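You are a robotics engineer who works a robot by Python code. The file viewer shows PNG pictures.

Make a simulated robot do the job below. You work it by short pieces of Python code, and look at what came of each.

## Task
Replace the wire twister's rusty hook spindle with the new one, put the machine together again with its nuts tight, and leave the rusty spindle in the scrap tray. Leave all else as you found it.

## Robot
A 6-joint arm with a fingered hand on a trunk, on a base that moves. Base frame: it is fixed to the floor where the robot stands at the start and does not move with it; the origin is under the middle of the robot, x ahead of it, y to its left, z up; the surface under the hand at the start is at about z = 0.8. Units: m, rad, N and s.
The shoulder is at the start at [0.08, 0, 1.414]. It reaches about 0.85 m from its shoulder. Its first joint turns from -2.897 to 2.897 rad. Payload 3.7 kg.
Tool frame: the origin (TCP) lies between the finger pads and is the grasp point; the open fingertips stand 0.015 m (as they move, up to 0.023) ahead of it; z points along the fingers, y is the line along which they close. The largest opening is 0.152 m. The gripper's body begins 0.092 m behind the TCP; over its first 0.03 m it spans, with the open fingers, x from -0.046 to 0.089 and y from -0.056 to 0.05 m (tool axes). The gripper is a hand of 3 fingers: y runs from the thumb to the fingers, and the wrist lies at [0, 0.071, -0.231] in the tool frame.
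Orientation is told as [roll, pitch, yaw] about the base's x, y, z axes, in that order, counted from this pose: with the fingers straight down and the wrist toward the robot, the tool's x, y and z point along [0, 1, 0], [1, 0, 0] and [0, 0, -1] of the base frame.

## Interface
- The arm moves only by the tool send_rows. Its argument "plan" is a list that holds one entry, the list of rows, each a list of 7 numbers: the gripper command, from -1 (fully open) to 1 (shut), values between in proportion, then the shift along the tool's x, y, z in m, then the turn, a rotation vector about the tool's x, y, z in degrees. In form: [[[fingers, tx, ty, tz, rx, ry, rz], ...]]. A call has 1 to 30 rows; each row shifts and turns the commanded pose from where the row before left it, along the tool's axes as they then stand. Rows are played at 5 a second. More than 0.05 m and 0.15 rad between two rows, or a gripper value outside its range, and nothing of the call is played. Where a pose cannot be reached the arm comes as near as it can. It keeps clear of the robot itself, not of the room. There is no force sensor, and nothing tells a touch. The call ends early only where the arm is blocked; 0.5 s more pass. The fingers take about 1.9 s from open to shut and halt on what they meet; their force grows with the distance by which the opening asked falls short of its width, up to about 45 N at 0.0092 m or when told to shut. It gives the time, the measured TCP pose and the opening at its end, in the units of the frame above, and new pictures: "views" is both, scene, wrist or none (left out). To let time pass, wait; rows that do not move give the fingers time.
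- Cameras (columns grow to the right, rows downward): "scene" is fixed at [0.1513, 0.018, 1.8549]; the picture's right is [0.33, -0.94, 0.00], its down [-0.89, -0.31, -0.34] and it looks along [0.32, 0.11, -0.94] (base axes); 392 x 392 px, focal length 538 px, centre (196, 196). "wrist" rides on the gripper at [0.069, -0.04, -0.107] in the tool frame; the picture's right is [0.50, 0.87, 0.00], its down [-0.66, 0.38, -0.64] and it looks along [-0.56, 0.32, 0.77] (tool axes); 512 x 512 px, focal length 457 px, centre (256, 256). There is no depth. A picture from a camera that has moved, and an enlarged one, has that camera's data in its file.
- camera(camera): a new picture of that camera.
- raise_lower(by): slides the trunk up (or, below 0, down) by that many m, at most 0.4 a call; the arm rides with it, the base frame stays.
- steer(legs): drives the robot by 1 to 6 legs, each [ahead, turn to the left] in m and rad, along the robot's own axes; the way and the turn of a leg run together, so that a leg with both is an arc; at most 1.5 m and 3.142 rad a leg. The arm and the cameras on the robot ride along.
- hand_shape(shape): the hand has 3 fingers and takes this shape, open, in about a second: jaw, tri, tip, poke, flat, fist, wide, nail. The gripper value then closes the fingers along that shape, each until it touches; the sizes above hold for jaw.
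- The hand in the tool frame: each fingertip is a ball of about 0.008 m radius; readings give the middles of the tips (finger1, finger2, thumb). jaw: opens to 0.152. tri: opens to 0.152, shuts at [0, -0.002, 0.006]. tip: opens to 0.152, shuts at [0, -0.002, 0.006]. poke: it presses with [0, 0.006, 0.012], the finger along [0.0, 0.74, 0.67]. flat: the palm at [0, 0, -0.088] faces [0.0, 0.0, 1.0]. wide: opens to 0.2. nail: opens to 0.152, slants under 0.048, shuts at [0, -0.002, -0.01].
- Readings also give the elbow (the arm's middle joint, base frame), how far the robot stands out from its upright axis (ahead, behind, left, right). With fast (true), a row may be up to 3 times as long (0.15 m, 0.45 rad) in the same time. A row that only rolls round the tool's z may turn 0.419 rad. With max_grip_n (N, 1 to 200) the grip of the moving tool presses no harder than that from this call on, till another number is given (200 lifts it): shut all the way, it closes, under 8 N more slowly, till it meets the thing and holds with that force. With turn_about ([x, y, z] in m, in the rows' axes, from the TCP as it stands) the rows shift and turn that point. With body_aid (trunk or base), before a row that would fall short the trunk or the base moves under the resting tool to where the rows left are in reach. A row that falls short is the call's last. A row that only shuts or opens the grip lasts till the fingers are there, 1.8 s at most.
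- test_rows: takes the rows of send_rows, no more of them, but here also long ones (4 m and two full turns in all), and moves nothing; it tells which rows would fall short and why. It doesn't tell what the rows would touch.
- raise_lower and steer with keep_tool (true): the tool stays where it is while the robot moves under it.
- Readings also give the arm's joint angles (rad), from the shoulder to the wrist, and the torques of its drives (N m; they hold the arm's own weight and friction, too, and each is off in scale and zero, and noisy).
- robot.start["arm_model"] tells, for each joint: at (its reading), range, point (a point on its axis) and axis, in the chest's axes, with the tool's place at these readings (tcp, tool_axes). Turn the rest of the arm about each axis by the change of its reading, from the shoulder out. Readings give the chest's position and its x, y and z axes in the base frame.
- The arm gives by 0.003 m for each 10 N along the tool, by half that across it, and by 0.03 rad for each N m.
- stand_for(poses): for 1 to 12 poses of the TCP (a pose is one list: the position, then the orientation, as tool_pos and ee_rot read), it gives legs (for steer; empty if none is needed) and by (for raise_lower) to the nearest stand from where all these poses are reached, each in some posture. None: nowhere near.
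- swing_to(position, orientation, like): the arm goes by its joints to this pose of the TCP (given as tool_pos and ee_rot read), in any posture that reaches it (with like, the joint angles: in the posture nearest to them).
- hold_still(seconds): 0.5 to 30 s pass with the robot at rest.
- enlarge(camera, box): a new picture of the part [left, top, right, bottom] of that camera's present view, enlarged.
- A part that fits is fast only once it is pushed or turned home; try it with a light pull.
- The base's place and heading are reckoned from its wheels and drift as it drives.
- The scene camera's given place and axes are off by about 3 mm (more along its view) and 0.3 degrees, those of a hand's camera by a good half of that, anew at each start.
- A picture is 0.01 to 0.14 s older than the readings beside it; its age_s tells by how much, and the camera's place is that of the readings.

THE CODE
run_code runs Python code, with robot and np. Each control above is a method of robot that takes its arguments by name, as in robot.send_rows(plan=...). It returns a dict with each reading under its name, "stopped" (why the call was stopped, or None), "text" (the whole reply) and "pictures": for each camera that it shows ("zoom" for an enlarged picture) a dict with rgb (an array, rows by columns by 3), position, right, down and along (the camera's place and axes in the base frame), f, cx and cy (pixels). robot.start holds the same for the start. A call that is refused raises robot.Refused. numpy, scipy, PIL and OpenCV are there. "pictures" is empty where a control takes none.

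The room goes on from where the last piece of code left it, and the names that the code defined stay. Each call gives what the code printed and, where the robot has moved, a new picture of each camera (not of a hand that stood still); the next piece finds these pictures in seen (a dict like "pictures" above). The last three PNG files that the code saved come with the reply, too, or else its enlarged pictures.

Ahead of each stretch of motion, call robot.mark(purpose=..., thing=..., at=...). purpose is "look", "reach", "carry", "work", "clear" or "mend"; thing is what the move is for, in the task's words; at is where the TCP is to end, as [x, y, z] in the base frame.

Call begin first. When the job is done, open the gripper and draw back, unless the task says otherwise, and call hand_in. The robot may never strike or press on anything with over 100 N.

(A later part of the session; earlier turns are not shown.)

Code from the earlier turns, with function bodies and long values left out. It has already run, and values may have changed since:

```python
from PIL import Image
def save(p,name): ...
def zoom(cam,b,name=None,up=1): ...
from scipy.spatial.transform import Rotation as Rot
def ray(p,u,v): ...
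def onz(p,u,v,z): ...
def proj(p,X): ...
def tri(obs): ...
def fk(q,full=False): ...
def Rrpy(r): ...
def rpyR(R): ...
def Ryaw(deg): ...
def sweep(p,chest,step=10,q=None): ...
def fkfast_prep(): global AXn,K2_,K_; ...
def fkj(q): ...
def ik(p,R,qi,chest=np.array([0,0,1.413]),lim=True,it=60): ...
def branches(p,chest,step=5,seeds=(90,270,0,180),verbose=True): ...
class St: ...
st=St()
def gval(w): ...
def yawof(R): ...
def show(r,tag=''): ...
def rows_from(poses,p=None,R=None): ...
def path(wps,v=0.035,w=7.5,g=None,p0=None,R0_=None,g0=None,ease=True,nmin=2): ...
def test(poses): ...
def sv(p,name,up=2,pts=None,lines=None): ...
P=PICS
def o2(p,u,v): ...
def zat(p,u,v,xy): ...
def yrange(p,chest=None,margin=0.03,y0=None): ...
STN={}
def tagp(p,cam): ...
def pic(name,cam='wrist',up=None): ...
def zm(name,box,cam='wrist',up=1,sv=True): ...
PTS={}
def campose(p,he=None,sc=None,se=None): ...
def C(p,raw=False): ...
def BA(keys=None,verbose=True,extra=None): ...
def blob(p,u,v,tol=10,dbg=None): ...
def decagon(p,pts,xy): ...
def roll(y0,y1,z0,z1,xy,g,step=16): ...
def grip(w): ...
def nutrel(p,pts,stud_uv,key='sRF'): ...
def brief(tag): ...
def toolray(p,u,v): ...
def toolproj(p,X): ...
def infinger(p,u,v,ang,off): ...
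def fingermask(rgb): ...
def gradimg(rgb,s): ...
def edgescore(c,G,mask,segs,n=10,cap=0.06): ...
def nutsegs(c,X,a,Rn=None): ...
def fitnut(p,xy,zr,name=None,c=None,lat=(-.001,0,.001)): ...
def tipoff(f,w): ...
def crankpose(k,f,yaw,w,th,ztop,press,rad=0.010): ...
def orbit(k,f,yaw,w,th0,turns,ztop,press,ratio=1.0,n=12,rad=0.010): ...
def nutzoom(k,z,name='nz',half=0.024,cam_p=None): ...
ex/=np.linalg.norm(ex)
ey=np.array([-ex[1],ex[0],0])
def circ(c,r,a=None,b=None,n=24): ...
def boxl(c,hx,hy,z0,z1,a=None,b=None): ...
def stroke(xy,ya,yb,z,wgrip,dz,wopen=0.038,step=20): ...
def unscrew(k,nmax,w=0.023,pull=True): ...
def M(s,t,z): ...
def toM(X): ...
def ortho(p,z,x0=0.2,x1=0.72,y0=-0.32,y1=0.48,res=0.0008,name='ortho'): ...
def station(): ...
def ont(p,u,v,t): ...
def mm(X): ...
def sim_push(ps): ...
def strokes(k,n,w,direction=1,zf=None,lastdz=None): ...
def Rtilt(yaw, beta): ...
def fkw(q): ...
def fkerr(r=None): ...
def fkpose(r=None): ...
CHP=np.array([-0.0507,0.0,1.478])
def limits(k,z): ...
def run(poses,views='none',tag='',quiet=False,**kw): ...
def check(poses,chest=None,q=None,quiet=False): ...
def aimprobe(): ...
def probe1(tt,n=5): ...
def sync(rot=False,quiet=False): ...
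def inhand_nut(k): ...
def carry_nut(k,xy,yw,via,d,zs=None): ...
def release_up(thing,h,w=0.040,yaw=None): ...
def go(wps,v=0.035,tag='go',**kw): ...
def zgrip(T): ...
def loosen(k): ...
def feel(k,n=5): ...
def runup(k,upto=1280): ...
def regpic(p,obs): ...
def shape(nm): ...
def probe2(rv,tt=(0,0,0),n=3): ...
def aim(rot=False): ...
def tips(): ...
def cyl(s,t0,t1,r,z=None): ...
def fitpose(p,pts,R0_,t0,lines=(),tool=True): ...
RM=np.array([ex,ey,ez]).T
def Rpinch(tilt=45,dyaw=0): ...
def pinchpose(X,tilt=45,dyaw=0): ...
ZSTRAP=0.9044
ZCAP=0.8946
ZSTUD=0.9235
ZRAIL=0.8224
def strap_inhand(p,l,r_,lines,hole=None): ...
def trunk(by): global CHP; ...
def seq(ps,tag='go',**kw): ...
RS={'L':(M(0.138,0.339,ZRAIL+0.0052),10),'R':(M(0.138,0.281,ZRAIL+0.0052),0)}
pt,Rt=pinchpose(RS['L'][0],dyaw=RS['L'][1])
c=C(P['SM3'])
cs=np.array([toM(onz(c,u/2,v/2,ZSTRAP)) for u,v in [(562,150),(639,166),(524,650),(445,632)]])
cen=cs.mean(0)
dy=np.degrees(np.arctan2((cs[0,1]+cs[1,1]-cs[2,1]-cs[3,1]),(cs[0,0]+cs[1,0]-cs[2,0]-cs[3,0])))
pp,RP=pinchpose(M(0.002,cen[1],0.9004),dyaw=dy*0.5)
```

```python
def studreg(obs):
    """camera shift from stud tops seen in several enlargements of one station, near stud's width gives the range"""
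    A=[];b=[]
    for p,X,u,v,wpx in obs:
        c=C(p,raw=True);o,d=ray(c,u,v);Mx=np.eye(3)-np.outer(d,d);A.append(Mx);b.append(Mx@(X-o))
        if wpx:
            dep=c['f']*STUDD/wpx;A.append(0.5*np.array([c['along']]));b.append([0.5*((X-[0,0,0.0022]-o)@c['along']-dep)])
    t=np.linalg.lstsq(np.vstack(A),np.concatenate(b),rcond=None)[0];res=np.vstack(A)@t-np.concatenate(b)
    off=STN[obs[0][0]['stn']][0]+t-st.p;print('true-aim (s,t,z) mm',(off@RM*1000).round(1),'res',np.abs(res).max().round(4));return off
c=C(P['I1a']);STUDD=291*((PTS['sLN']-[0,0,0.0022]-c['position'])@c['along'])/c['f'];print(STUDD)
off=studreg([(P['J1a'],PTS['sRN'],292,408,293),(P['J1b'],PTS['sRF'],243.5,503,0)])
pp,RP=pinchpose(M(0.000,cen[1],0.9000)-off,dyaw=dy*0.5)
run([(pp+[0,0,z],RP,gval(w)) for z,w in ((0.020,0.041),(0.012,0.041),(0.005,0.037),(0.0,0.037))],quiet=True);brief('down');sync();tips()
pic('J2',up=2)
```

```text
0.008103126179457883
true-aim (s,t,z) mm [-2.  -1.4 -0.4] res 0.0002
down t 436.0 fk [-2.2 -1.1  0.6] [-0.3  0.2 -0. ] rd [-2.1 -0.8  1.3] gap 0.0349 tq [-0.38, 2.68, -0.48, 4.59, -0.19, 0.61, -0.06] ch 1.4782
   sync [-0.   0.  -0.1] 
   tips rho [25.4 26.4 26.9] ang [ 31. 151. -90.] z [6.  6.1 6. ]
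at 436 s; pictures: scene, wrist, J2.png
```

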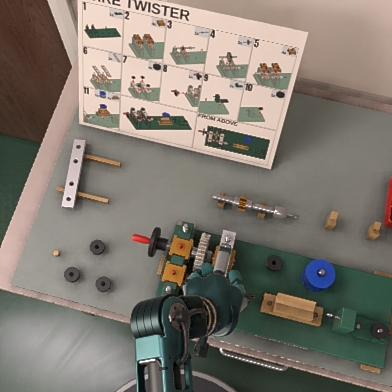

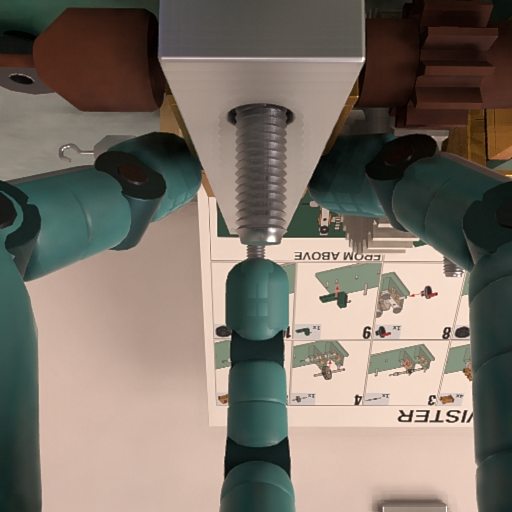

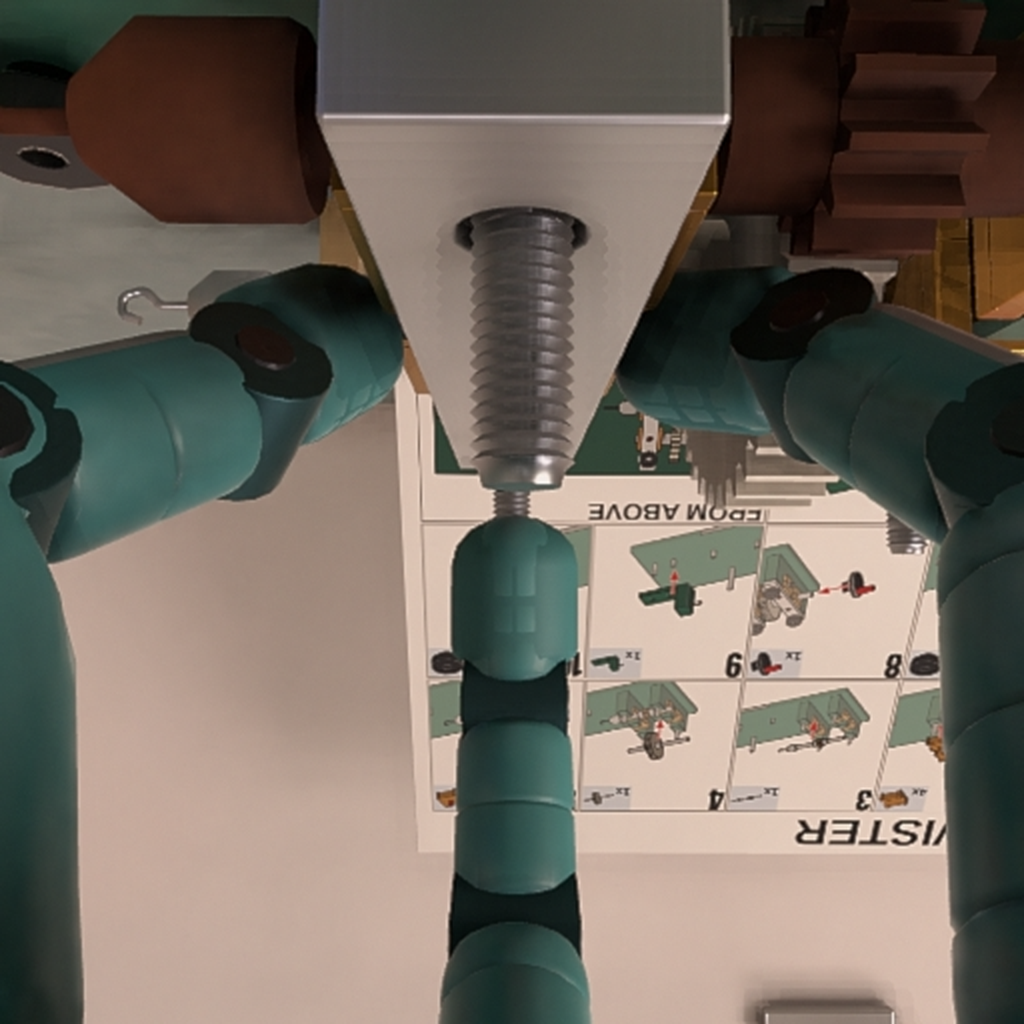

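```python
robot.mark(purpose='carry',thing='right strap',at=list(pinchpose(RS['R'][0])[0]))
run(grip(0.014),quiet=True,max_grip_n=16);brief('grip')
p0=st.p-0.001*ex
run([(p0+[0,0,z],st.R,st.g) for z in (0.002,0.007,0.013)],quiet=True);brief('lift');sync();tips()
pic('J4',up=2);zm('SJ4',[190,215,256,281],'scene',up=2)
```

```text
grip t 437.2 fk [-2.6 -0.7 -0.5] [-0.3  0.3  0.1] rd [-2.7 -1.7 -0.7] gap 0.0262 tq [0.16, 4.4, -0.47, 5.26, -0.8, 0.7, 0.13] ch 1.4781
lift t 438.3 fk [-0.7 -0.1 -0.2] [-0.2  0.   0. ] rd [ 0.6 -1.9 -2.4] gap 0.0245 tq [-1.38, 3.14, -0.18, 5.24, -0.32, 0.65, 0.06] ch 1.478
   sync [ 0.2 -0.   0. ] 
   tips rho [20.6  9.5 20.1] ang [ 29. 148. -90.] z [6.  1.9 5.9]
at 438 s; pictures: scene, wrist, J4.png, SJ4.png
```

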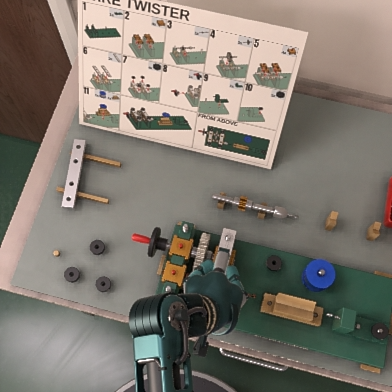

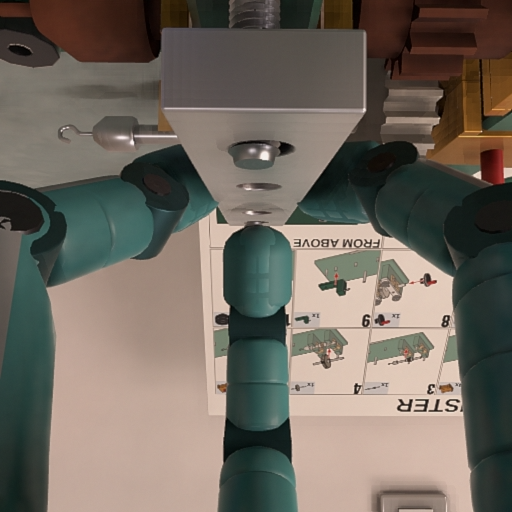

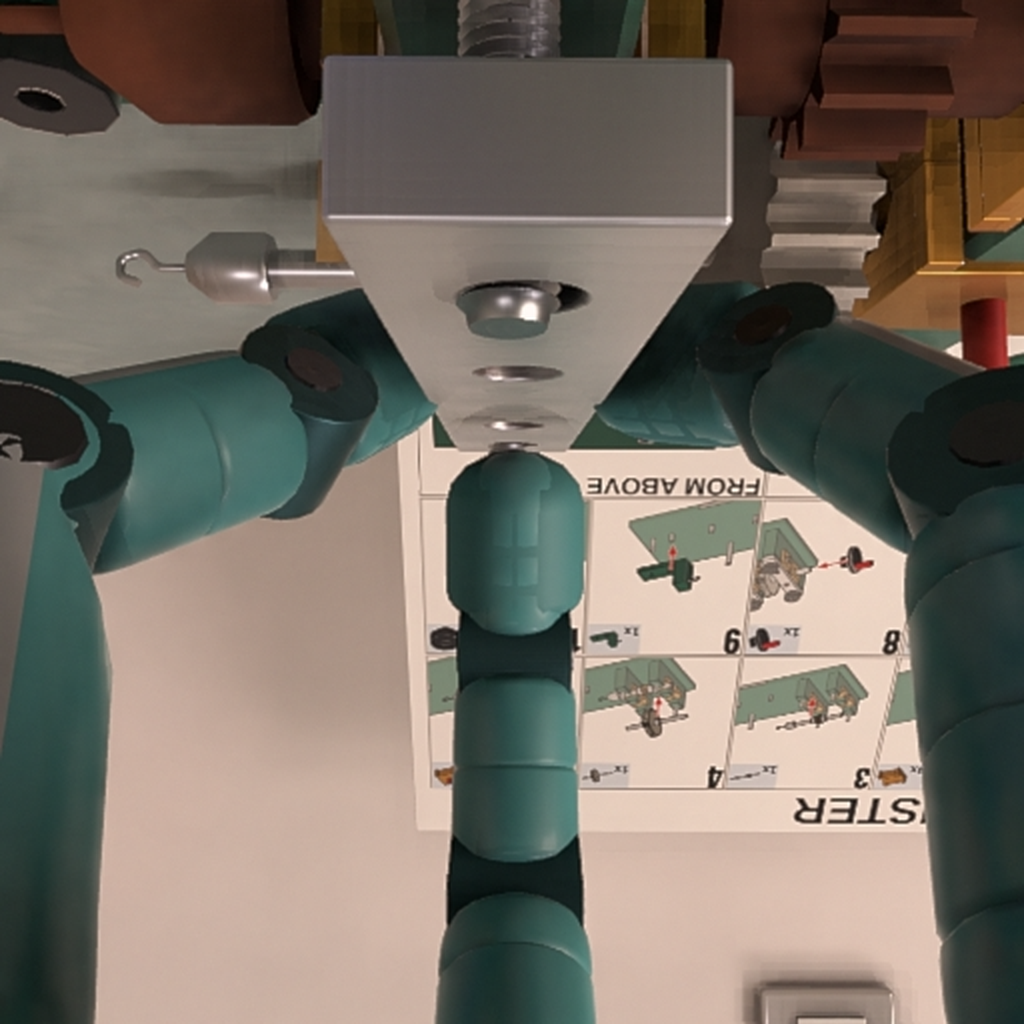

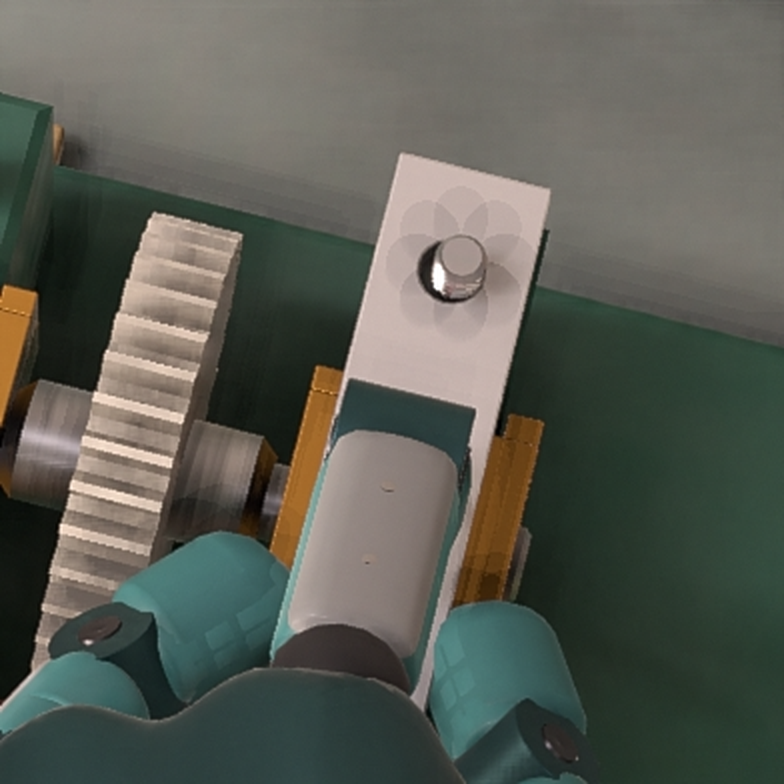

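```python
strap_inhand(P['J4'],(326/2,217/2),(731/2,220/2),[(420/2,390/2),(612/2,390/2)],(517/2,373/2))
seq([(st.p+[0,0,z],st.R,st.g) for z in (0.006,0.015,0.025,0.032)],tag='lift');sync();tips()
pic('J5',up=2)
```

```text
res [-0.1 -0.   0.1 -0.  -0.   0.4  0.3 -0.3] strap top centre from pinch (s,t,z) mm [ 0.1 -0.2  5. ] rot [ 0.1  3.1 -0.4]
  check: n 4 worst 0.0 margin 0.42 max dq 0.04 end q [-0.43 -0.24  0.    1.97 -0.68 -1.59 -0.52]
lift t 439.7 fk [-1.3 -0.2  0.8] [-0.2  0.   0.1] rd [-0.8 -1.7 -0.3] gap 0.0255 tq [-0.17, 2.69, -0.37, 5.18, -0.59, 0.52, 0.04] ch 1.478
   sync [-0.1 -0.1  0.1] 
   tips rho [21.1  9.  20. ] ang [ 31. 153. -90.] z [6.  1.  5.2]
at 440 s; pictures: scene, wrist, J5.png
```

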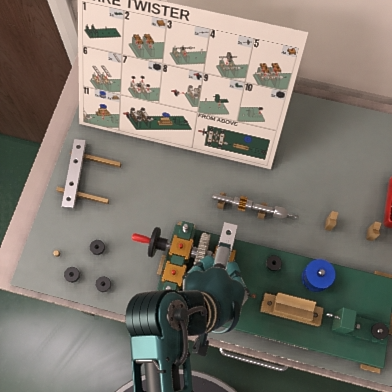

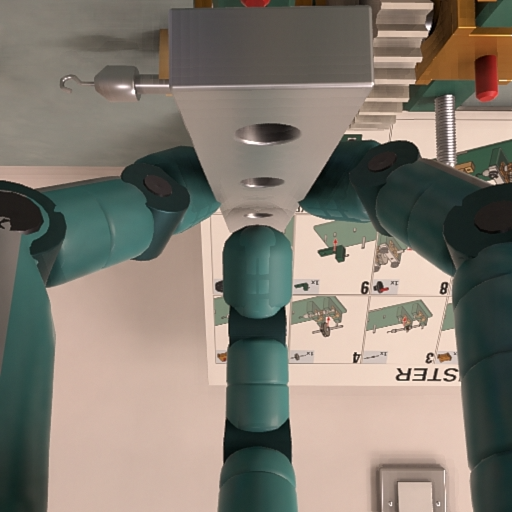

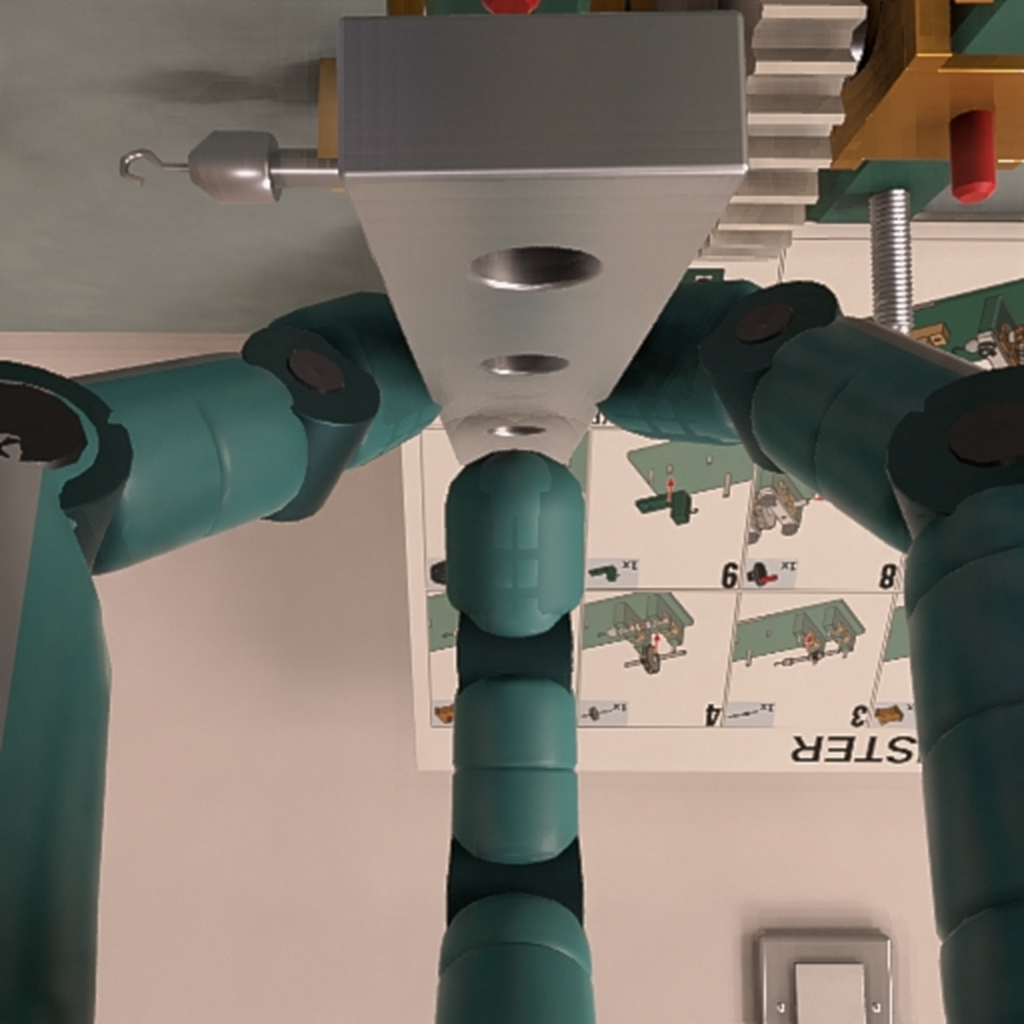

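```python
RS['R']=(M(0.140,0.276,ZRAIL+0.0052),0)
pt,Rt=pinchpose(RS['R'][0],dyaw=0)
robot.mark(purpose='carry',thing='right strap',at=list(pt))
go([(st.p+[0.012,0.06,0.016],Rpinch()),(pt+[0,0,0.125+0.014],Rt)],v=0.035)
trunk(-0.125);sync(True);tips()
pic('J6',up=2)
```

```text
check: n 10 worst 0.0 margin 0.15 max dq 0.23 end q [-0.88  0.64  0.    0.85 -0.67 -1.68 -0.02]
go t 443.0 fk [-2.3 -0.6 -0.4] [-0.  -0.1 -0. ] rd [-0.6 -1.2 -0.5] gap 0.0243 tq [-0.27, 14.3, -0.34, 4.84, -0.66, 0.04, 0.03] ch 1.4789
trunk t 445.0 fk [-2.  -0.2 -1.3] [-0.  -0.1  0. ] rd [-1.5 -1.2 -0.5] gap 0.0243 tq [-0.45, 14.19, -0.1, 4.61, -0.63, 0.06, 0.09] ch 1.3548
   sync [-1.1 -0.  -0.6] [ 0.   -0.   -0.01]
   tips rho [20.5  0.1 19. ] ang [ 29. -38. -90.] z [ 4.9 -3.9  5. ]
at 445 s; pictures: scene, wrist, J6.png
```

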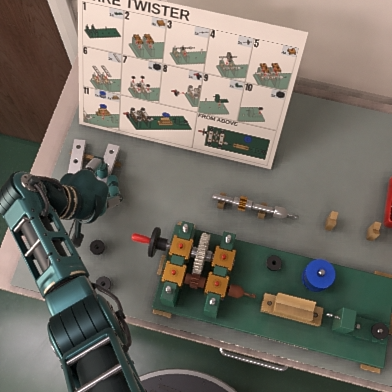

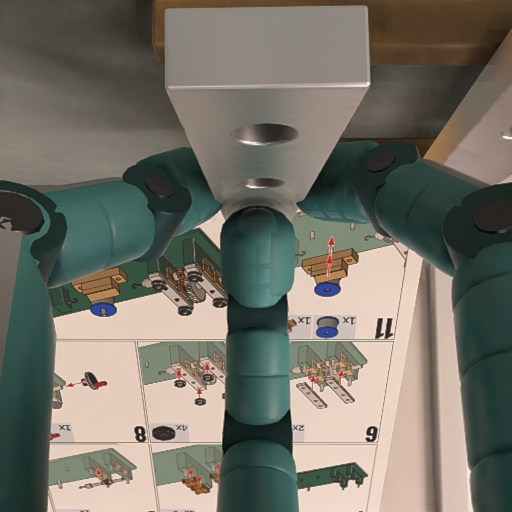

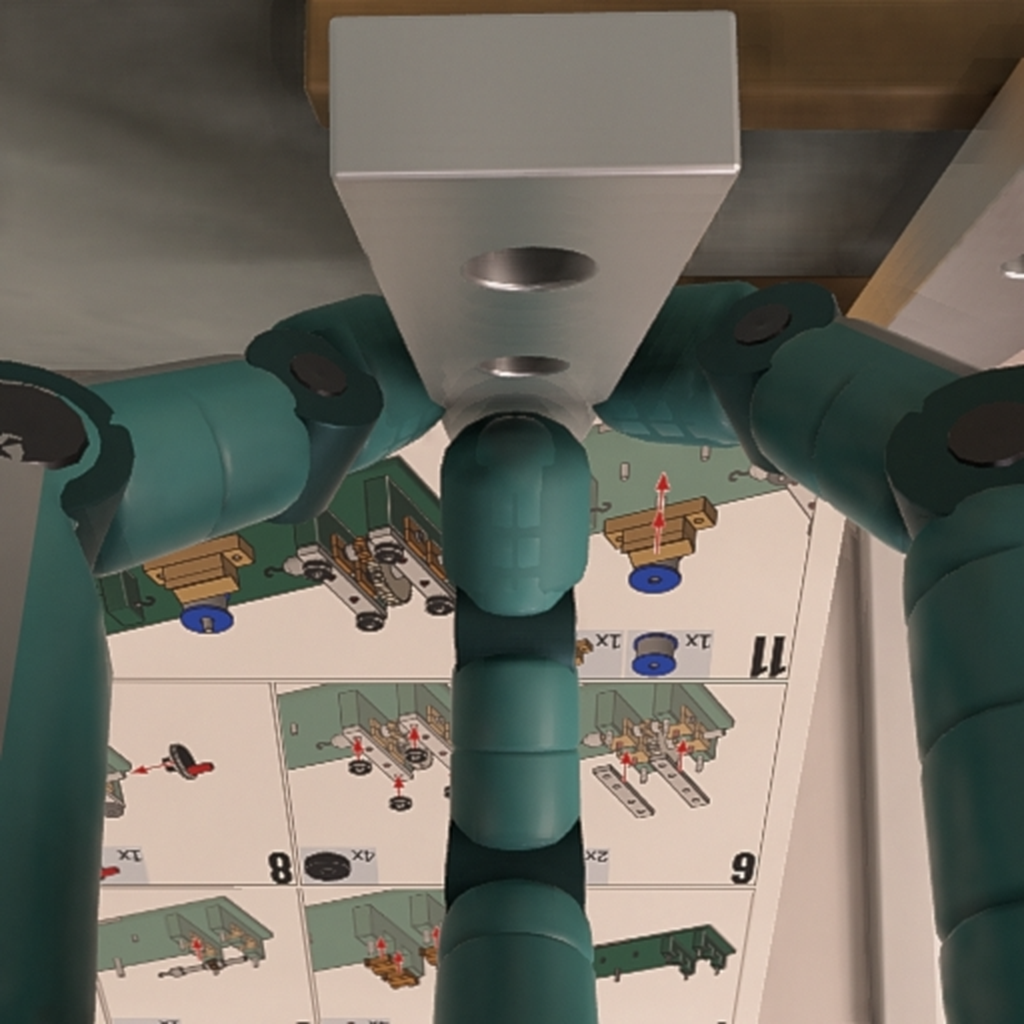

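```python
CHP[2]=1.3545
seq([(pt+[0,0,z],Rt,st.g) for z in (0.008,0.003,-0.0004)],tag='set')
pic('J7');print(st.r['trunk travel left (down, up)'])
robot.mark(purpose='clear',thing='right strap',at=list(st.p+[0,0,0.14]))
run(grip(0.038),quiet=True);sync();tips()
run([(st.p+[0,0,z],st.R,st.g) for z in (0.004,0.014)],quiet=True)
trunk(0.1235);sync(True);print(st.r['trunk travel left (down, up)'])
zm('SM4',[130,205,260,335],'scene',up=2);zm('SC1',[155,252,197,294],'scene',up=2);zm('SC2',[197,262,239,304],'scene',up=2)
```

```text
check: n 3 worst 0.0 margin 0.357 max dq 0.05 end q [-0.88  0.66  0.    0.74 -0.66 -1.61  0.03]
set t 446.1 fk [-0.4  0.1  2.6] [ 0.1 -0.3 -0.1] rd [-1.1 -1.1  1.4] gap 0.0245 tq [-0.81, 11.41, -0.45, 3.57, -0.03, -0.16, -0.27] ch 1.3548
[-0.714, 0.126]
   sync [-0.  -0.1  0. ] 
   tips rho [30.1 26.4 27.1] ang [ 30. 150. -90.] z [6.  5.9 6.1]
trunk t 450.8 fk [-2.4 -0.8  0.2] [-0.  -0.1  0. ] rd [-2.1 -1.7 -2. ] gap 0.0402 tq [0.18, 13.52, -0.68, 5.01, -0.58, -0.17, -0.02] ch 1.4773
   sync [-1.  -0.2  0. ] [0.02 0.02 0.02]
[-0.838, 0.002]
at 451 s; pictures: scene, wrist, SM4.png, SC1.png, SC2.png
```

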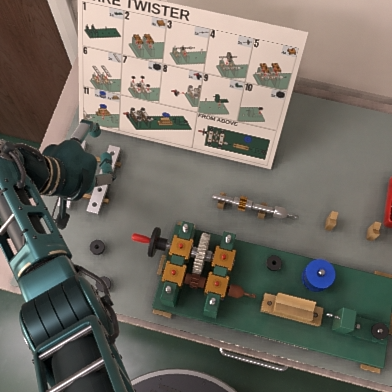

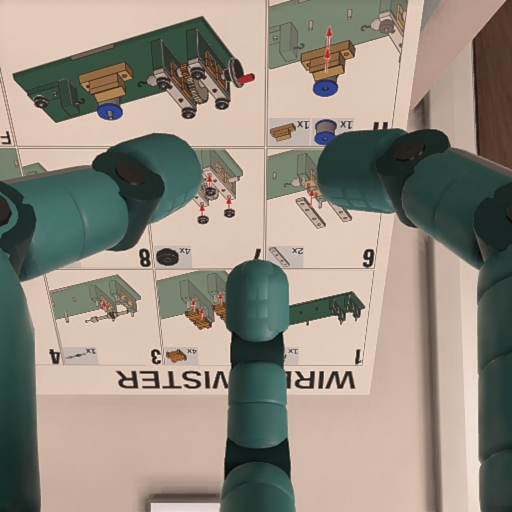

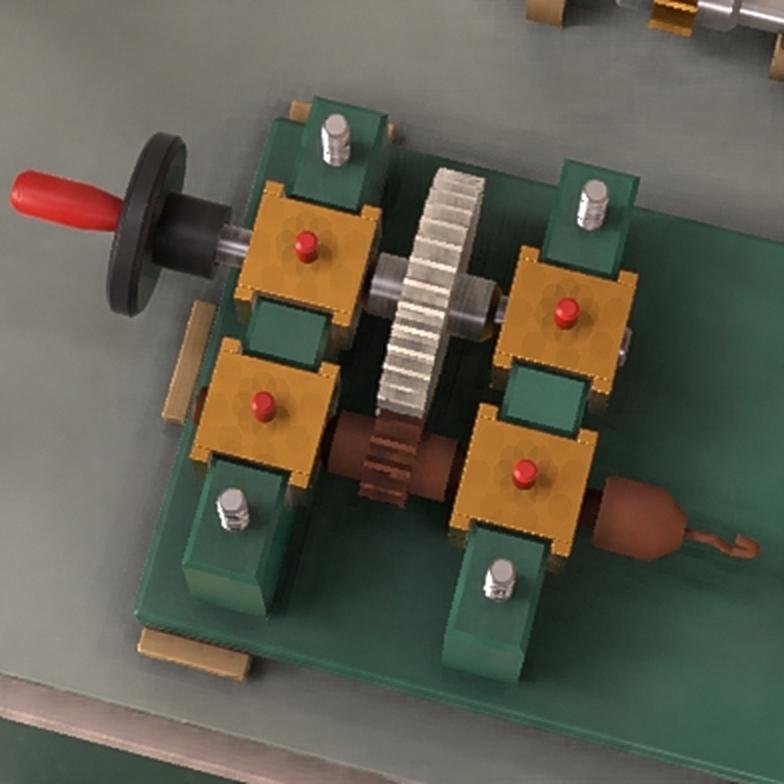

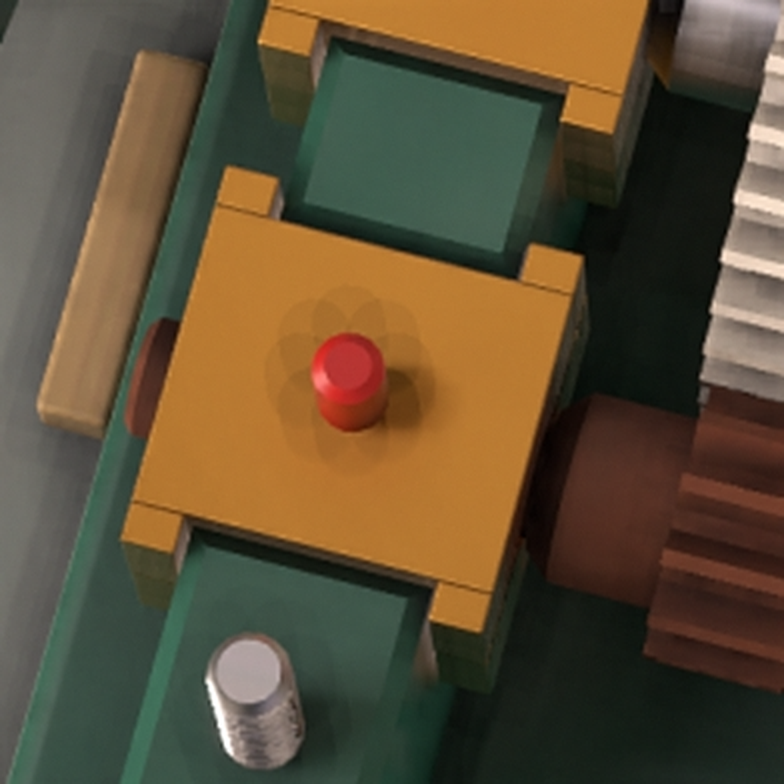

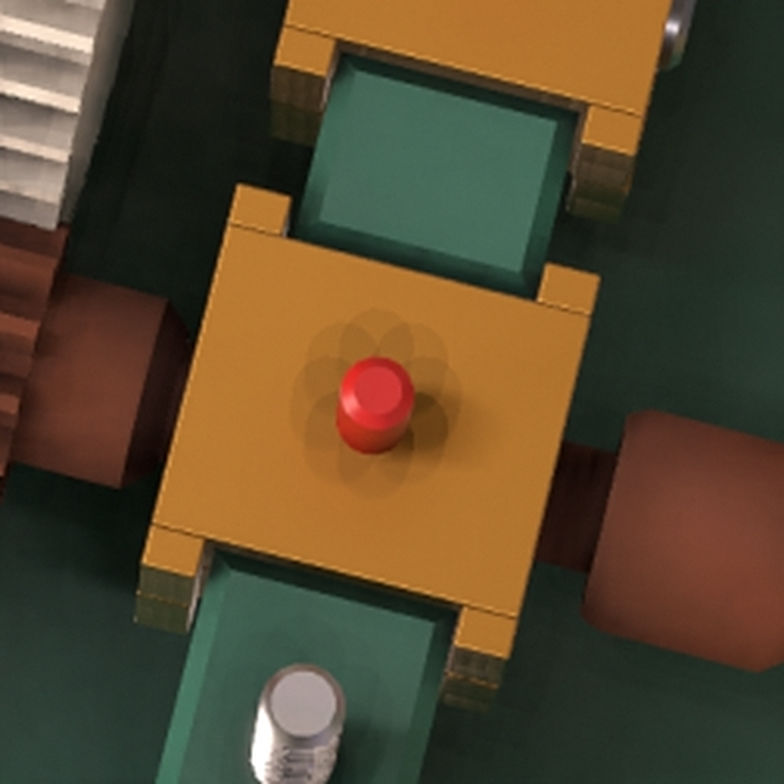

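```python
CHP[2]=1.478
def Ryt(yaw,tilt): return Rot.from_rotvec(-ey*np.radians(tilt)).as_matrix()@Ryaw(yaw)
ZPIN=0.9077
c=C(P['SC1']);print('studLN',mm(onz(c,250/2,671/2,ZSTUD)),'pin',mm(onz(c,348/2,367/2,ZPIN)),[mm(onz(c,u/2,v/2,ZCAP)) for u,v in [(226,166),(585,257),(484,628),(123,539),(278,178),(531,243)]])
c=C(P['SC2']);print('studRN',mm(onz(c,304/2,703/2,ZSTUD)),'pin',mm(onz(c,378/2,390/2,ZPIN)),[mm(onz(c,u/2,v/2,ZCAP)) for u,v in [(238,184),(600,275),(508,658),(142,564)]])
PIN={'L':M(-0.025,0.0802,ZPIN),'R':M(-0.025,0.0002,ZPIN)}
robot.mark(purpose='reach',thing='left upper bearing half',at=list(PIN['L']+[0,0,0.003]))
go([(M(0.08,0.22,0.975),Ryt(100,33)),(M(0.01,0.13,0.965),Ryt(145,12),gval(0.026)),(PIN['L']+[0,0,0.032],Ryt(175,0),gval(0.018))],v=0.035,w=8)
sync(True);tips()
pic('K1',up=2);zm('K1a',[195,110,325,240])
```

```text
studLN [-58.3  80.2 923.5] pin [-25.3  80.5 907.7] [array([ -6.6,  98.5, 894.6]), array([ -6.5,  62.3, 894.6]), array([-43.9,  62.3, 894.6]), array([-44.4,  98.2, 894.6]), array([ -6.5,  93.3, 894.6]), array([ -6.5,  67.7, 894.6])]
studRN [-58.2  -0.  923.5] pin [-25.2   0.4 907.7] [array([ -6.5,  18.5, 894.6]), array([ -6.3, -17.5, 894.6]), array([-44.4, -17.6, 894.6]), array([-44.5,  18.3, 894.6])]
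  check: n 16 worst 0.0 margin 0.218 max dq 0.18 end q [-0.49 -0.1   0.    1.94 -0.38 -1.25 -2.55]
go t 454.4 fk [-0.9 -1.1  0.2] [ 0.4 -0.2 -0.1] rd [-0.2 -2.3 -2.6] gap 0.0174 tq [-1.0, 4.23, 0.11, 5.52, -0.24, 0.48, -0.13] ch 1.4773
   sync [-0.5 -0.  -0.3] [ 0.02  0.02 -0.02]
   tips rho [13.9 13.  16.1] ang [ 30. 148. -90.] z [5.1 5.1 5.1]
at 454 s; pictures: scene, wrist, K1.png, K1a.png
```

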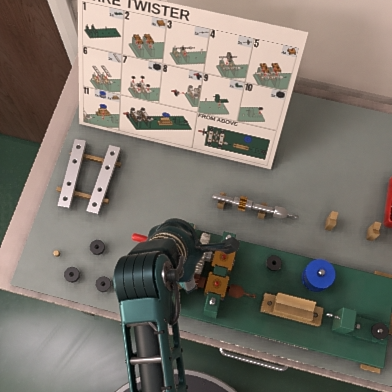

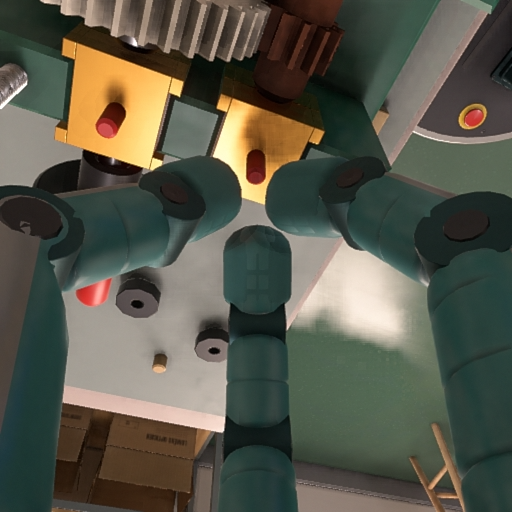

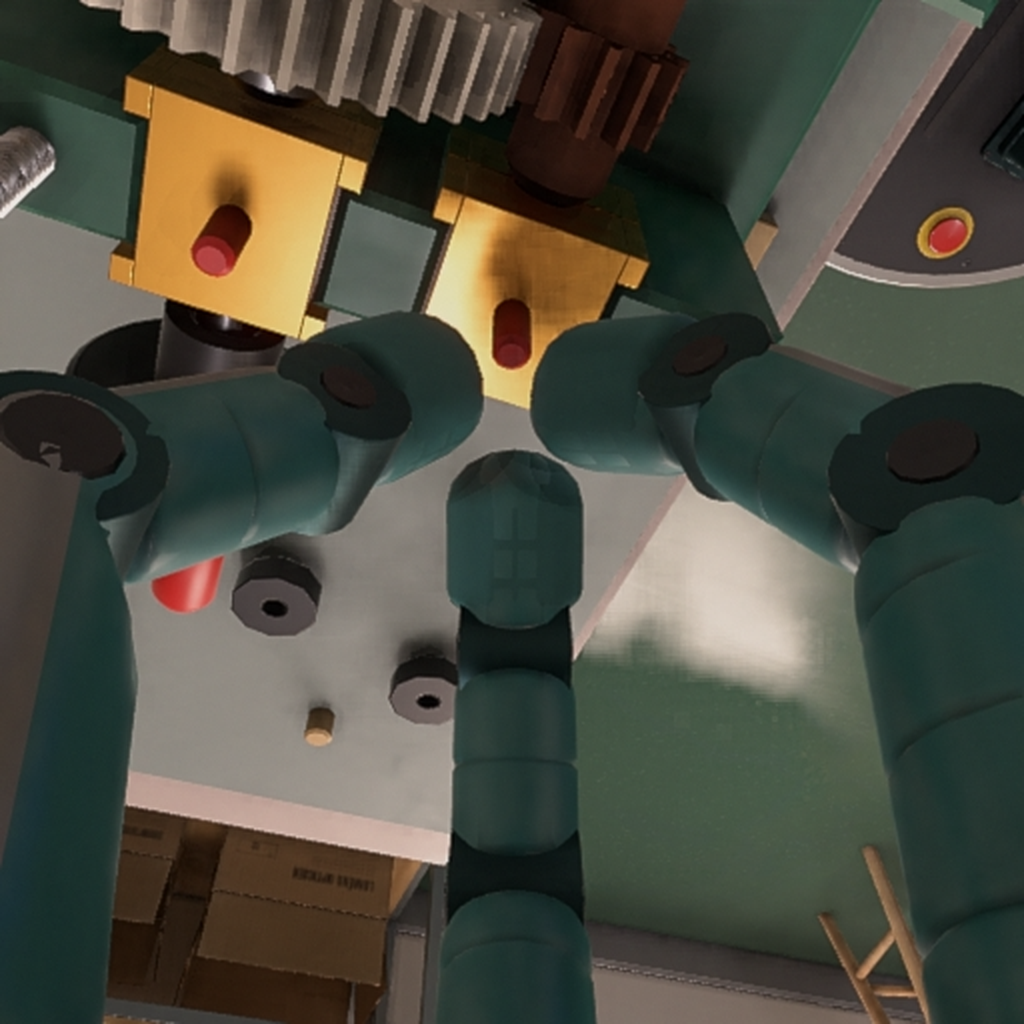

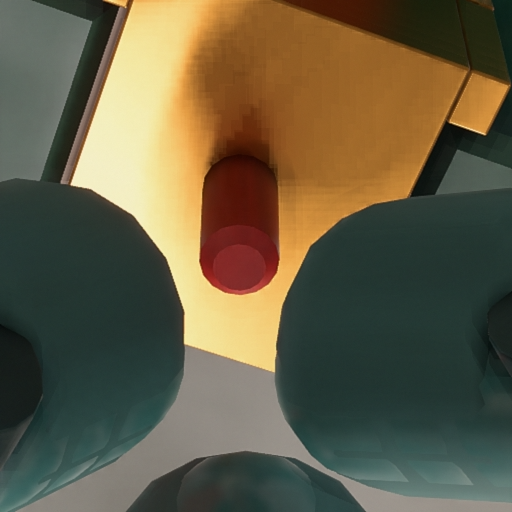

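```python
def rel_target(p,u,v,z):
    """where a point at height z is, in the aim's coordinates (aim moved there brings the real TCP over it)"""
    X=onz(C(p,raw=True),u,v,z);off=STN[p['stn']][0]-st.p
    print('seen at',mm(X),'station-aim',(off@RM*1000).round(1));return X-off*[1,1,0]
X=rel_target(P['K1a'],239.5,267,ZPIN)
for nm,ob in dict(LN=[(P['G1'],647,616),(P['G3'],756,779),(P['H1'],789,670),(P['K1'],428,702),(P['H2'],790,741)],LF=[(P['G1'],480,558),(P['G3'],581,728),(P['H1'],589,679),(P['K1'],275,608)]).items():
    print(nm,tri([(C(p),u/2,v/2) for p,u,v in ob]))
zg=0.9099
run([(np.array([X[0],X[1],zg+z]),st.R,gval(w)) for z,w in ((0.022,0.023),(0.012,0.023),(0.004,0.021),(0.0,0.019))],quiet=True);brief('down');sync();tips()
zm('K2a',[195,160,325,290])
```

```text
seen at [-26.1  81.2 907.7] station-aim [-0.7 -1.   0.3]
LN (array([0.2784, 0.3071, 0.8303]), [np.float64(0.0005814739822779518), np.float64(0.0005143377430450906), np.float64(0.0015490146641264262), np.float64(0.0008318847678948036), np.float64(0.001728384921950833)])
LF (array([0.3435, 0.2849, 0.8285]), [np.float64(0.00045394868977964857), np.float64(9.943691204551728e-05), np.float64(0.0002109119696705366), np.float64(0.0003365708771411976)])
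down t 455.5 fk [-0.2 -0.1  0.4] [-0.4  0.  -0. ] rd [-1.2 -1.6 -0.4] gap 0.0186 tq [-0.81, 4.54, -0.3, 4.55, -0.01, 0.37, -0.09] ch 1.4774
   sync [0.2 0.1 0. ] 
   tips rho [16.2 16.  17. ] ang [ 30. 150. -90.] z [6. 5. 6.]
at 455 s; pictures: scene, wrist, K2a.png
```

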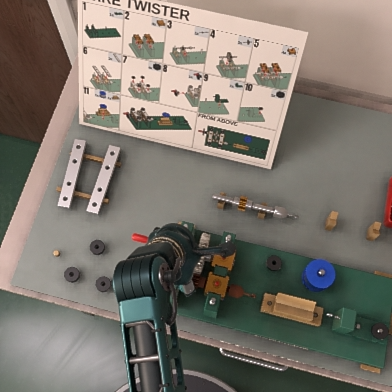

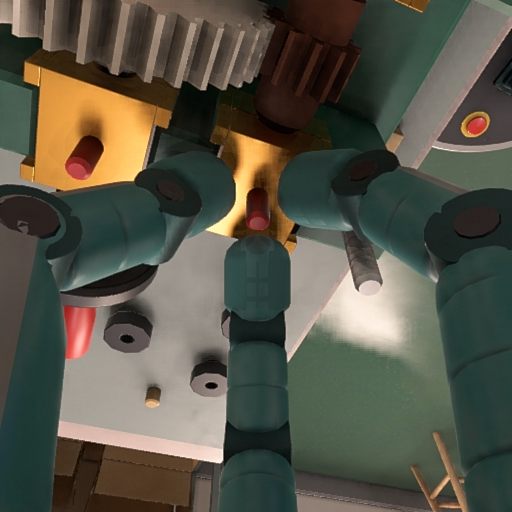

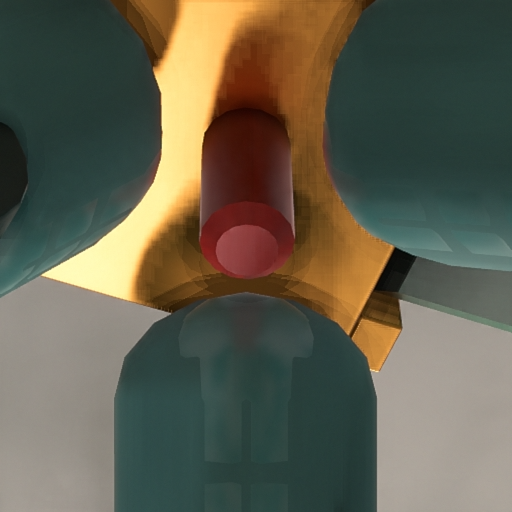

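```python
robot.mark(purpose='carry',thing='left upper bearing half',at=[0.300,0.192,0.844])
run([(st.p-[0,0,0.0004],st.R,gval(0.012)),(st.p-[0,0,0.0004],st.R,1.0),(st.p-[0,0,0.0004],st.R,1.0)],quiet=True,max_grip_n=14);brief('grip');sync();tips()
zm('K3a',[195,160,325,290])
run([(st.p+[0,0,z],st.R,st.g) for z in (0.002,0.006,0.010)],quiet=True);brief('lift');sync();tips()
pic('K4',up=2)
```

```text
grip t 456.6 fk [-1.6 -0.6 -0.3] [-0.4  0.  -0. ] rd [-1.  -0.4 -0.5] gap 0.0134 tq [-0.32, 4.82, -0.67, 5.28, -0.22, 0.38, -0.1] ch 1.4773
   sync [ 0.   0.1 -0.1] 
   tips rho [ 9.5  8.2 11. ] ang [ 32. 151. -90.] z [2.9 2.9 3.9]
lift t 457.7 fk [-1.3 -1.5  0.6] [-0.2 -0.  -0.1] rd [-0.  -2.4 -0.4] gap 0.013 tq [-0.1, 5.13, -0.67, 5.07, -0.34, 0.5, -0.12] ch 1.4773
   sync [0. 0. 0.] 
   tips rho [ 8.9  8.1 11. ] ang [ 27. 150. -90.] z [2.9 2.9 3.9]
at 458 s; pictures: scene, wrist, K3a.png, K4.png
```

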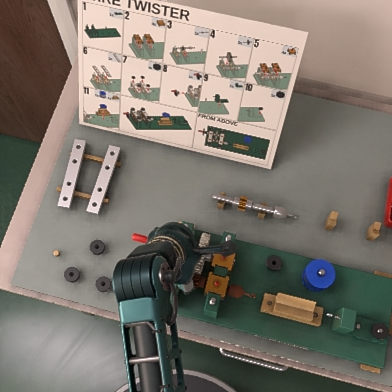

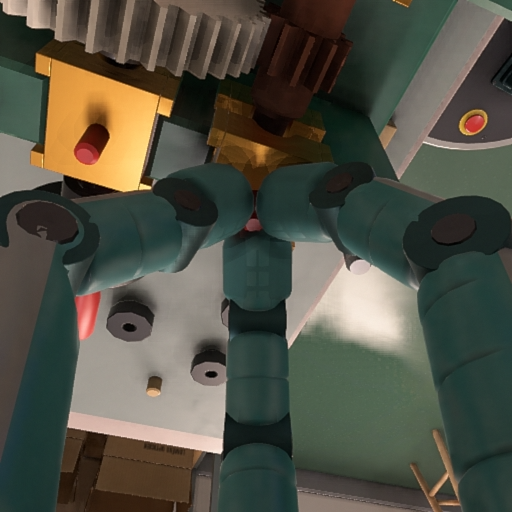

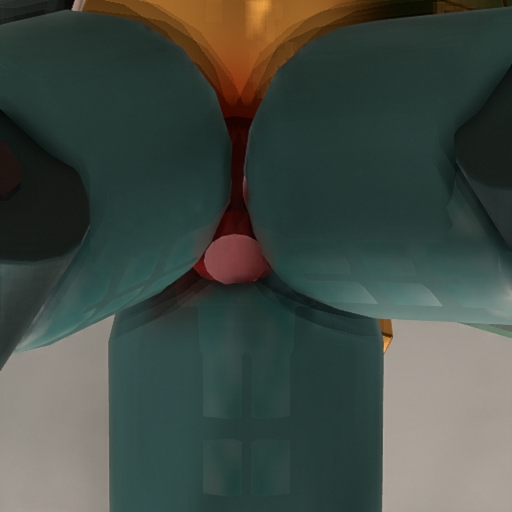

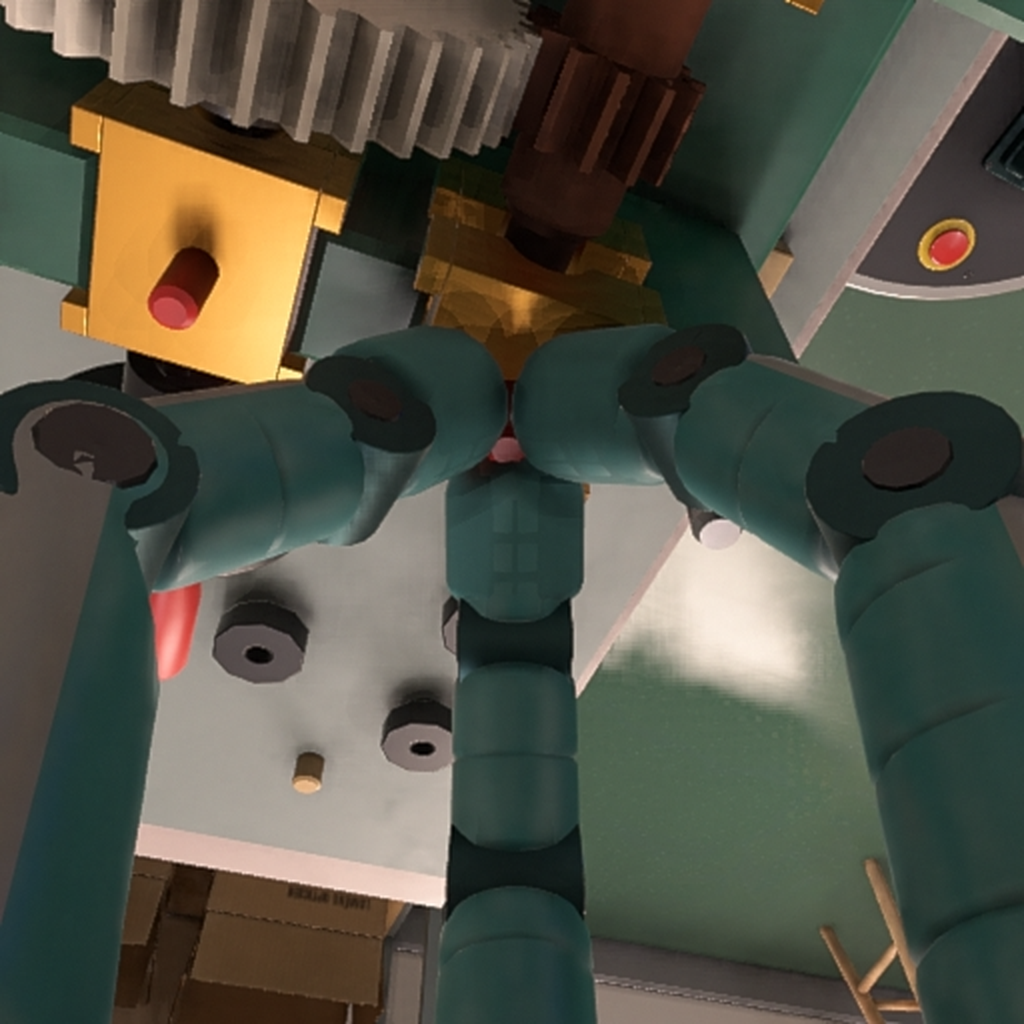

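```python
a=zm('K5a',[200,110,340,250],sv=False)
r=robot.hold_still(seconds=2.0);st.r=r
b=zm('K5b',[200,110,340,250],sv=False)
Image.fromarray(np.hstack([a['rgb'],b['rgb']])).save('f1.png');sync();tips()
```

```text
sync [-0.  0.  0.] 
   tips rho [ 8.9  8.1 10. ] ang [ 27. 150. -90.] z [2.9 2.9 3.9]
at 460 s; pictures: scene, wrist, f1.png
```

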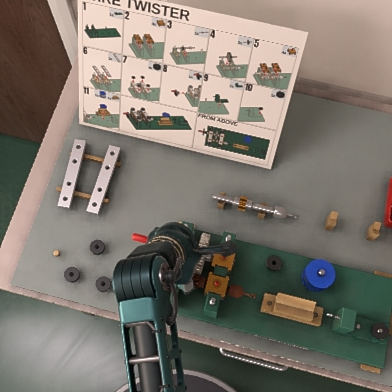

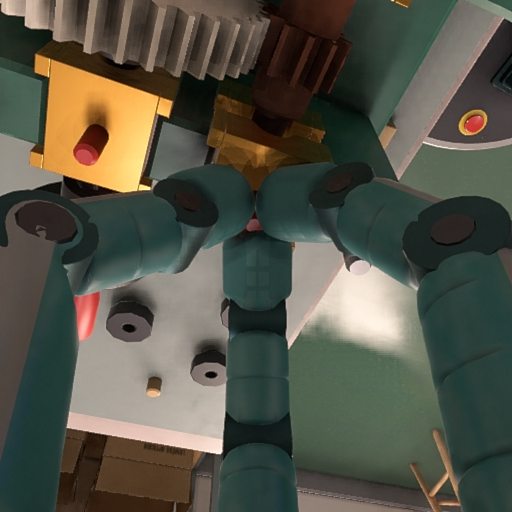

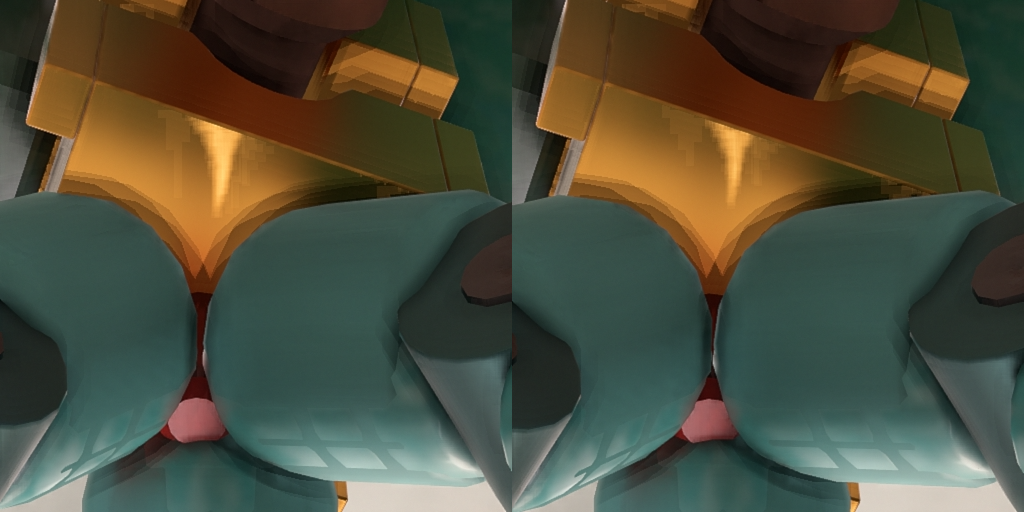

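```python
ZB=0.8127
CS={'L':(np.array([0.295,0.195]),190)}
xy,yw=CS['L'];zt=ZB+0.0316
ps=[(st.p+[0,0,z],st.R,st.g) for z in (0.006,0.014)]
ps+=path([(M(-0.030,0.105,0.941),178),(M(-0.05,0.153,0.915),187),((*xy,zt+0.018),yw)],p0=ps[-1][0],v=0.022)
ps+=[(np.array([*xy,zt+z]),Ryaw(yw),st.g) for z in (0.009,0.003,0)]
seq(ps,tag='place');sync();tips()
pic('K6',up=2)
```

```text
check: n 13 worst 0.0 margin 0.464 max dq 0.08 end q [-0.75 -0.07  0.    1.54 -0.46 -0.91 -2.39]
place t 462.8 fk [-2.2 -0.8  0.1] [-0.2  0.2 -0.1] rd [-0.9 -2.3 -1. ] gap 0.0132 tq [-0.34, 5.9, -0.77, 4.81, -0.35, 0.56, -0.14] ch 1.4773
   sync [ 0.  -0.1 -0.3] 
   tips rho [ 8.1  8.  11. ] ang [ 31. 149. -91.] z [2.8 2.8 3.8]
at 463 s; pictures: scene, wrist, K6.png
```

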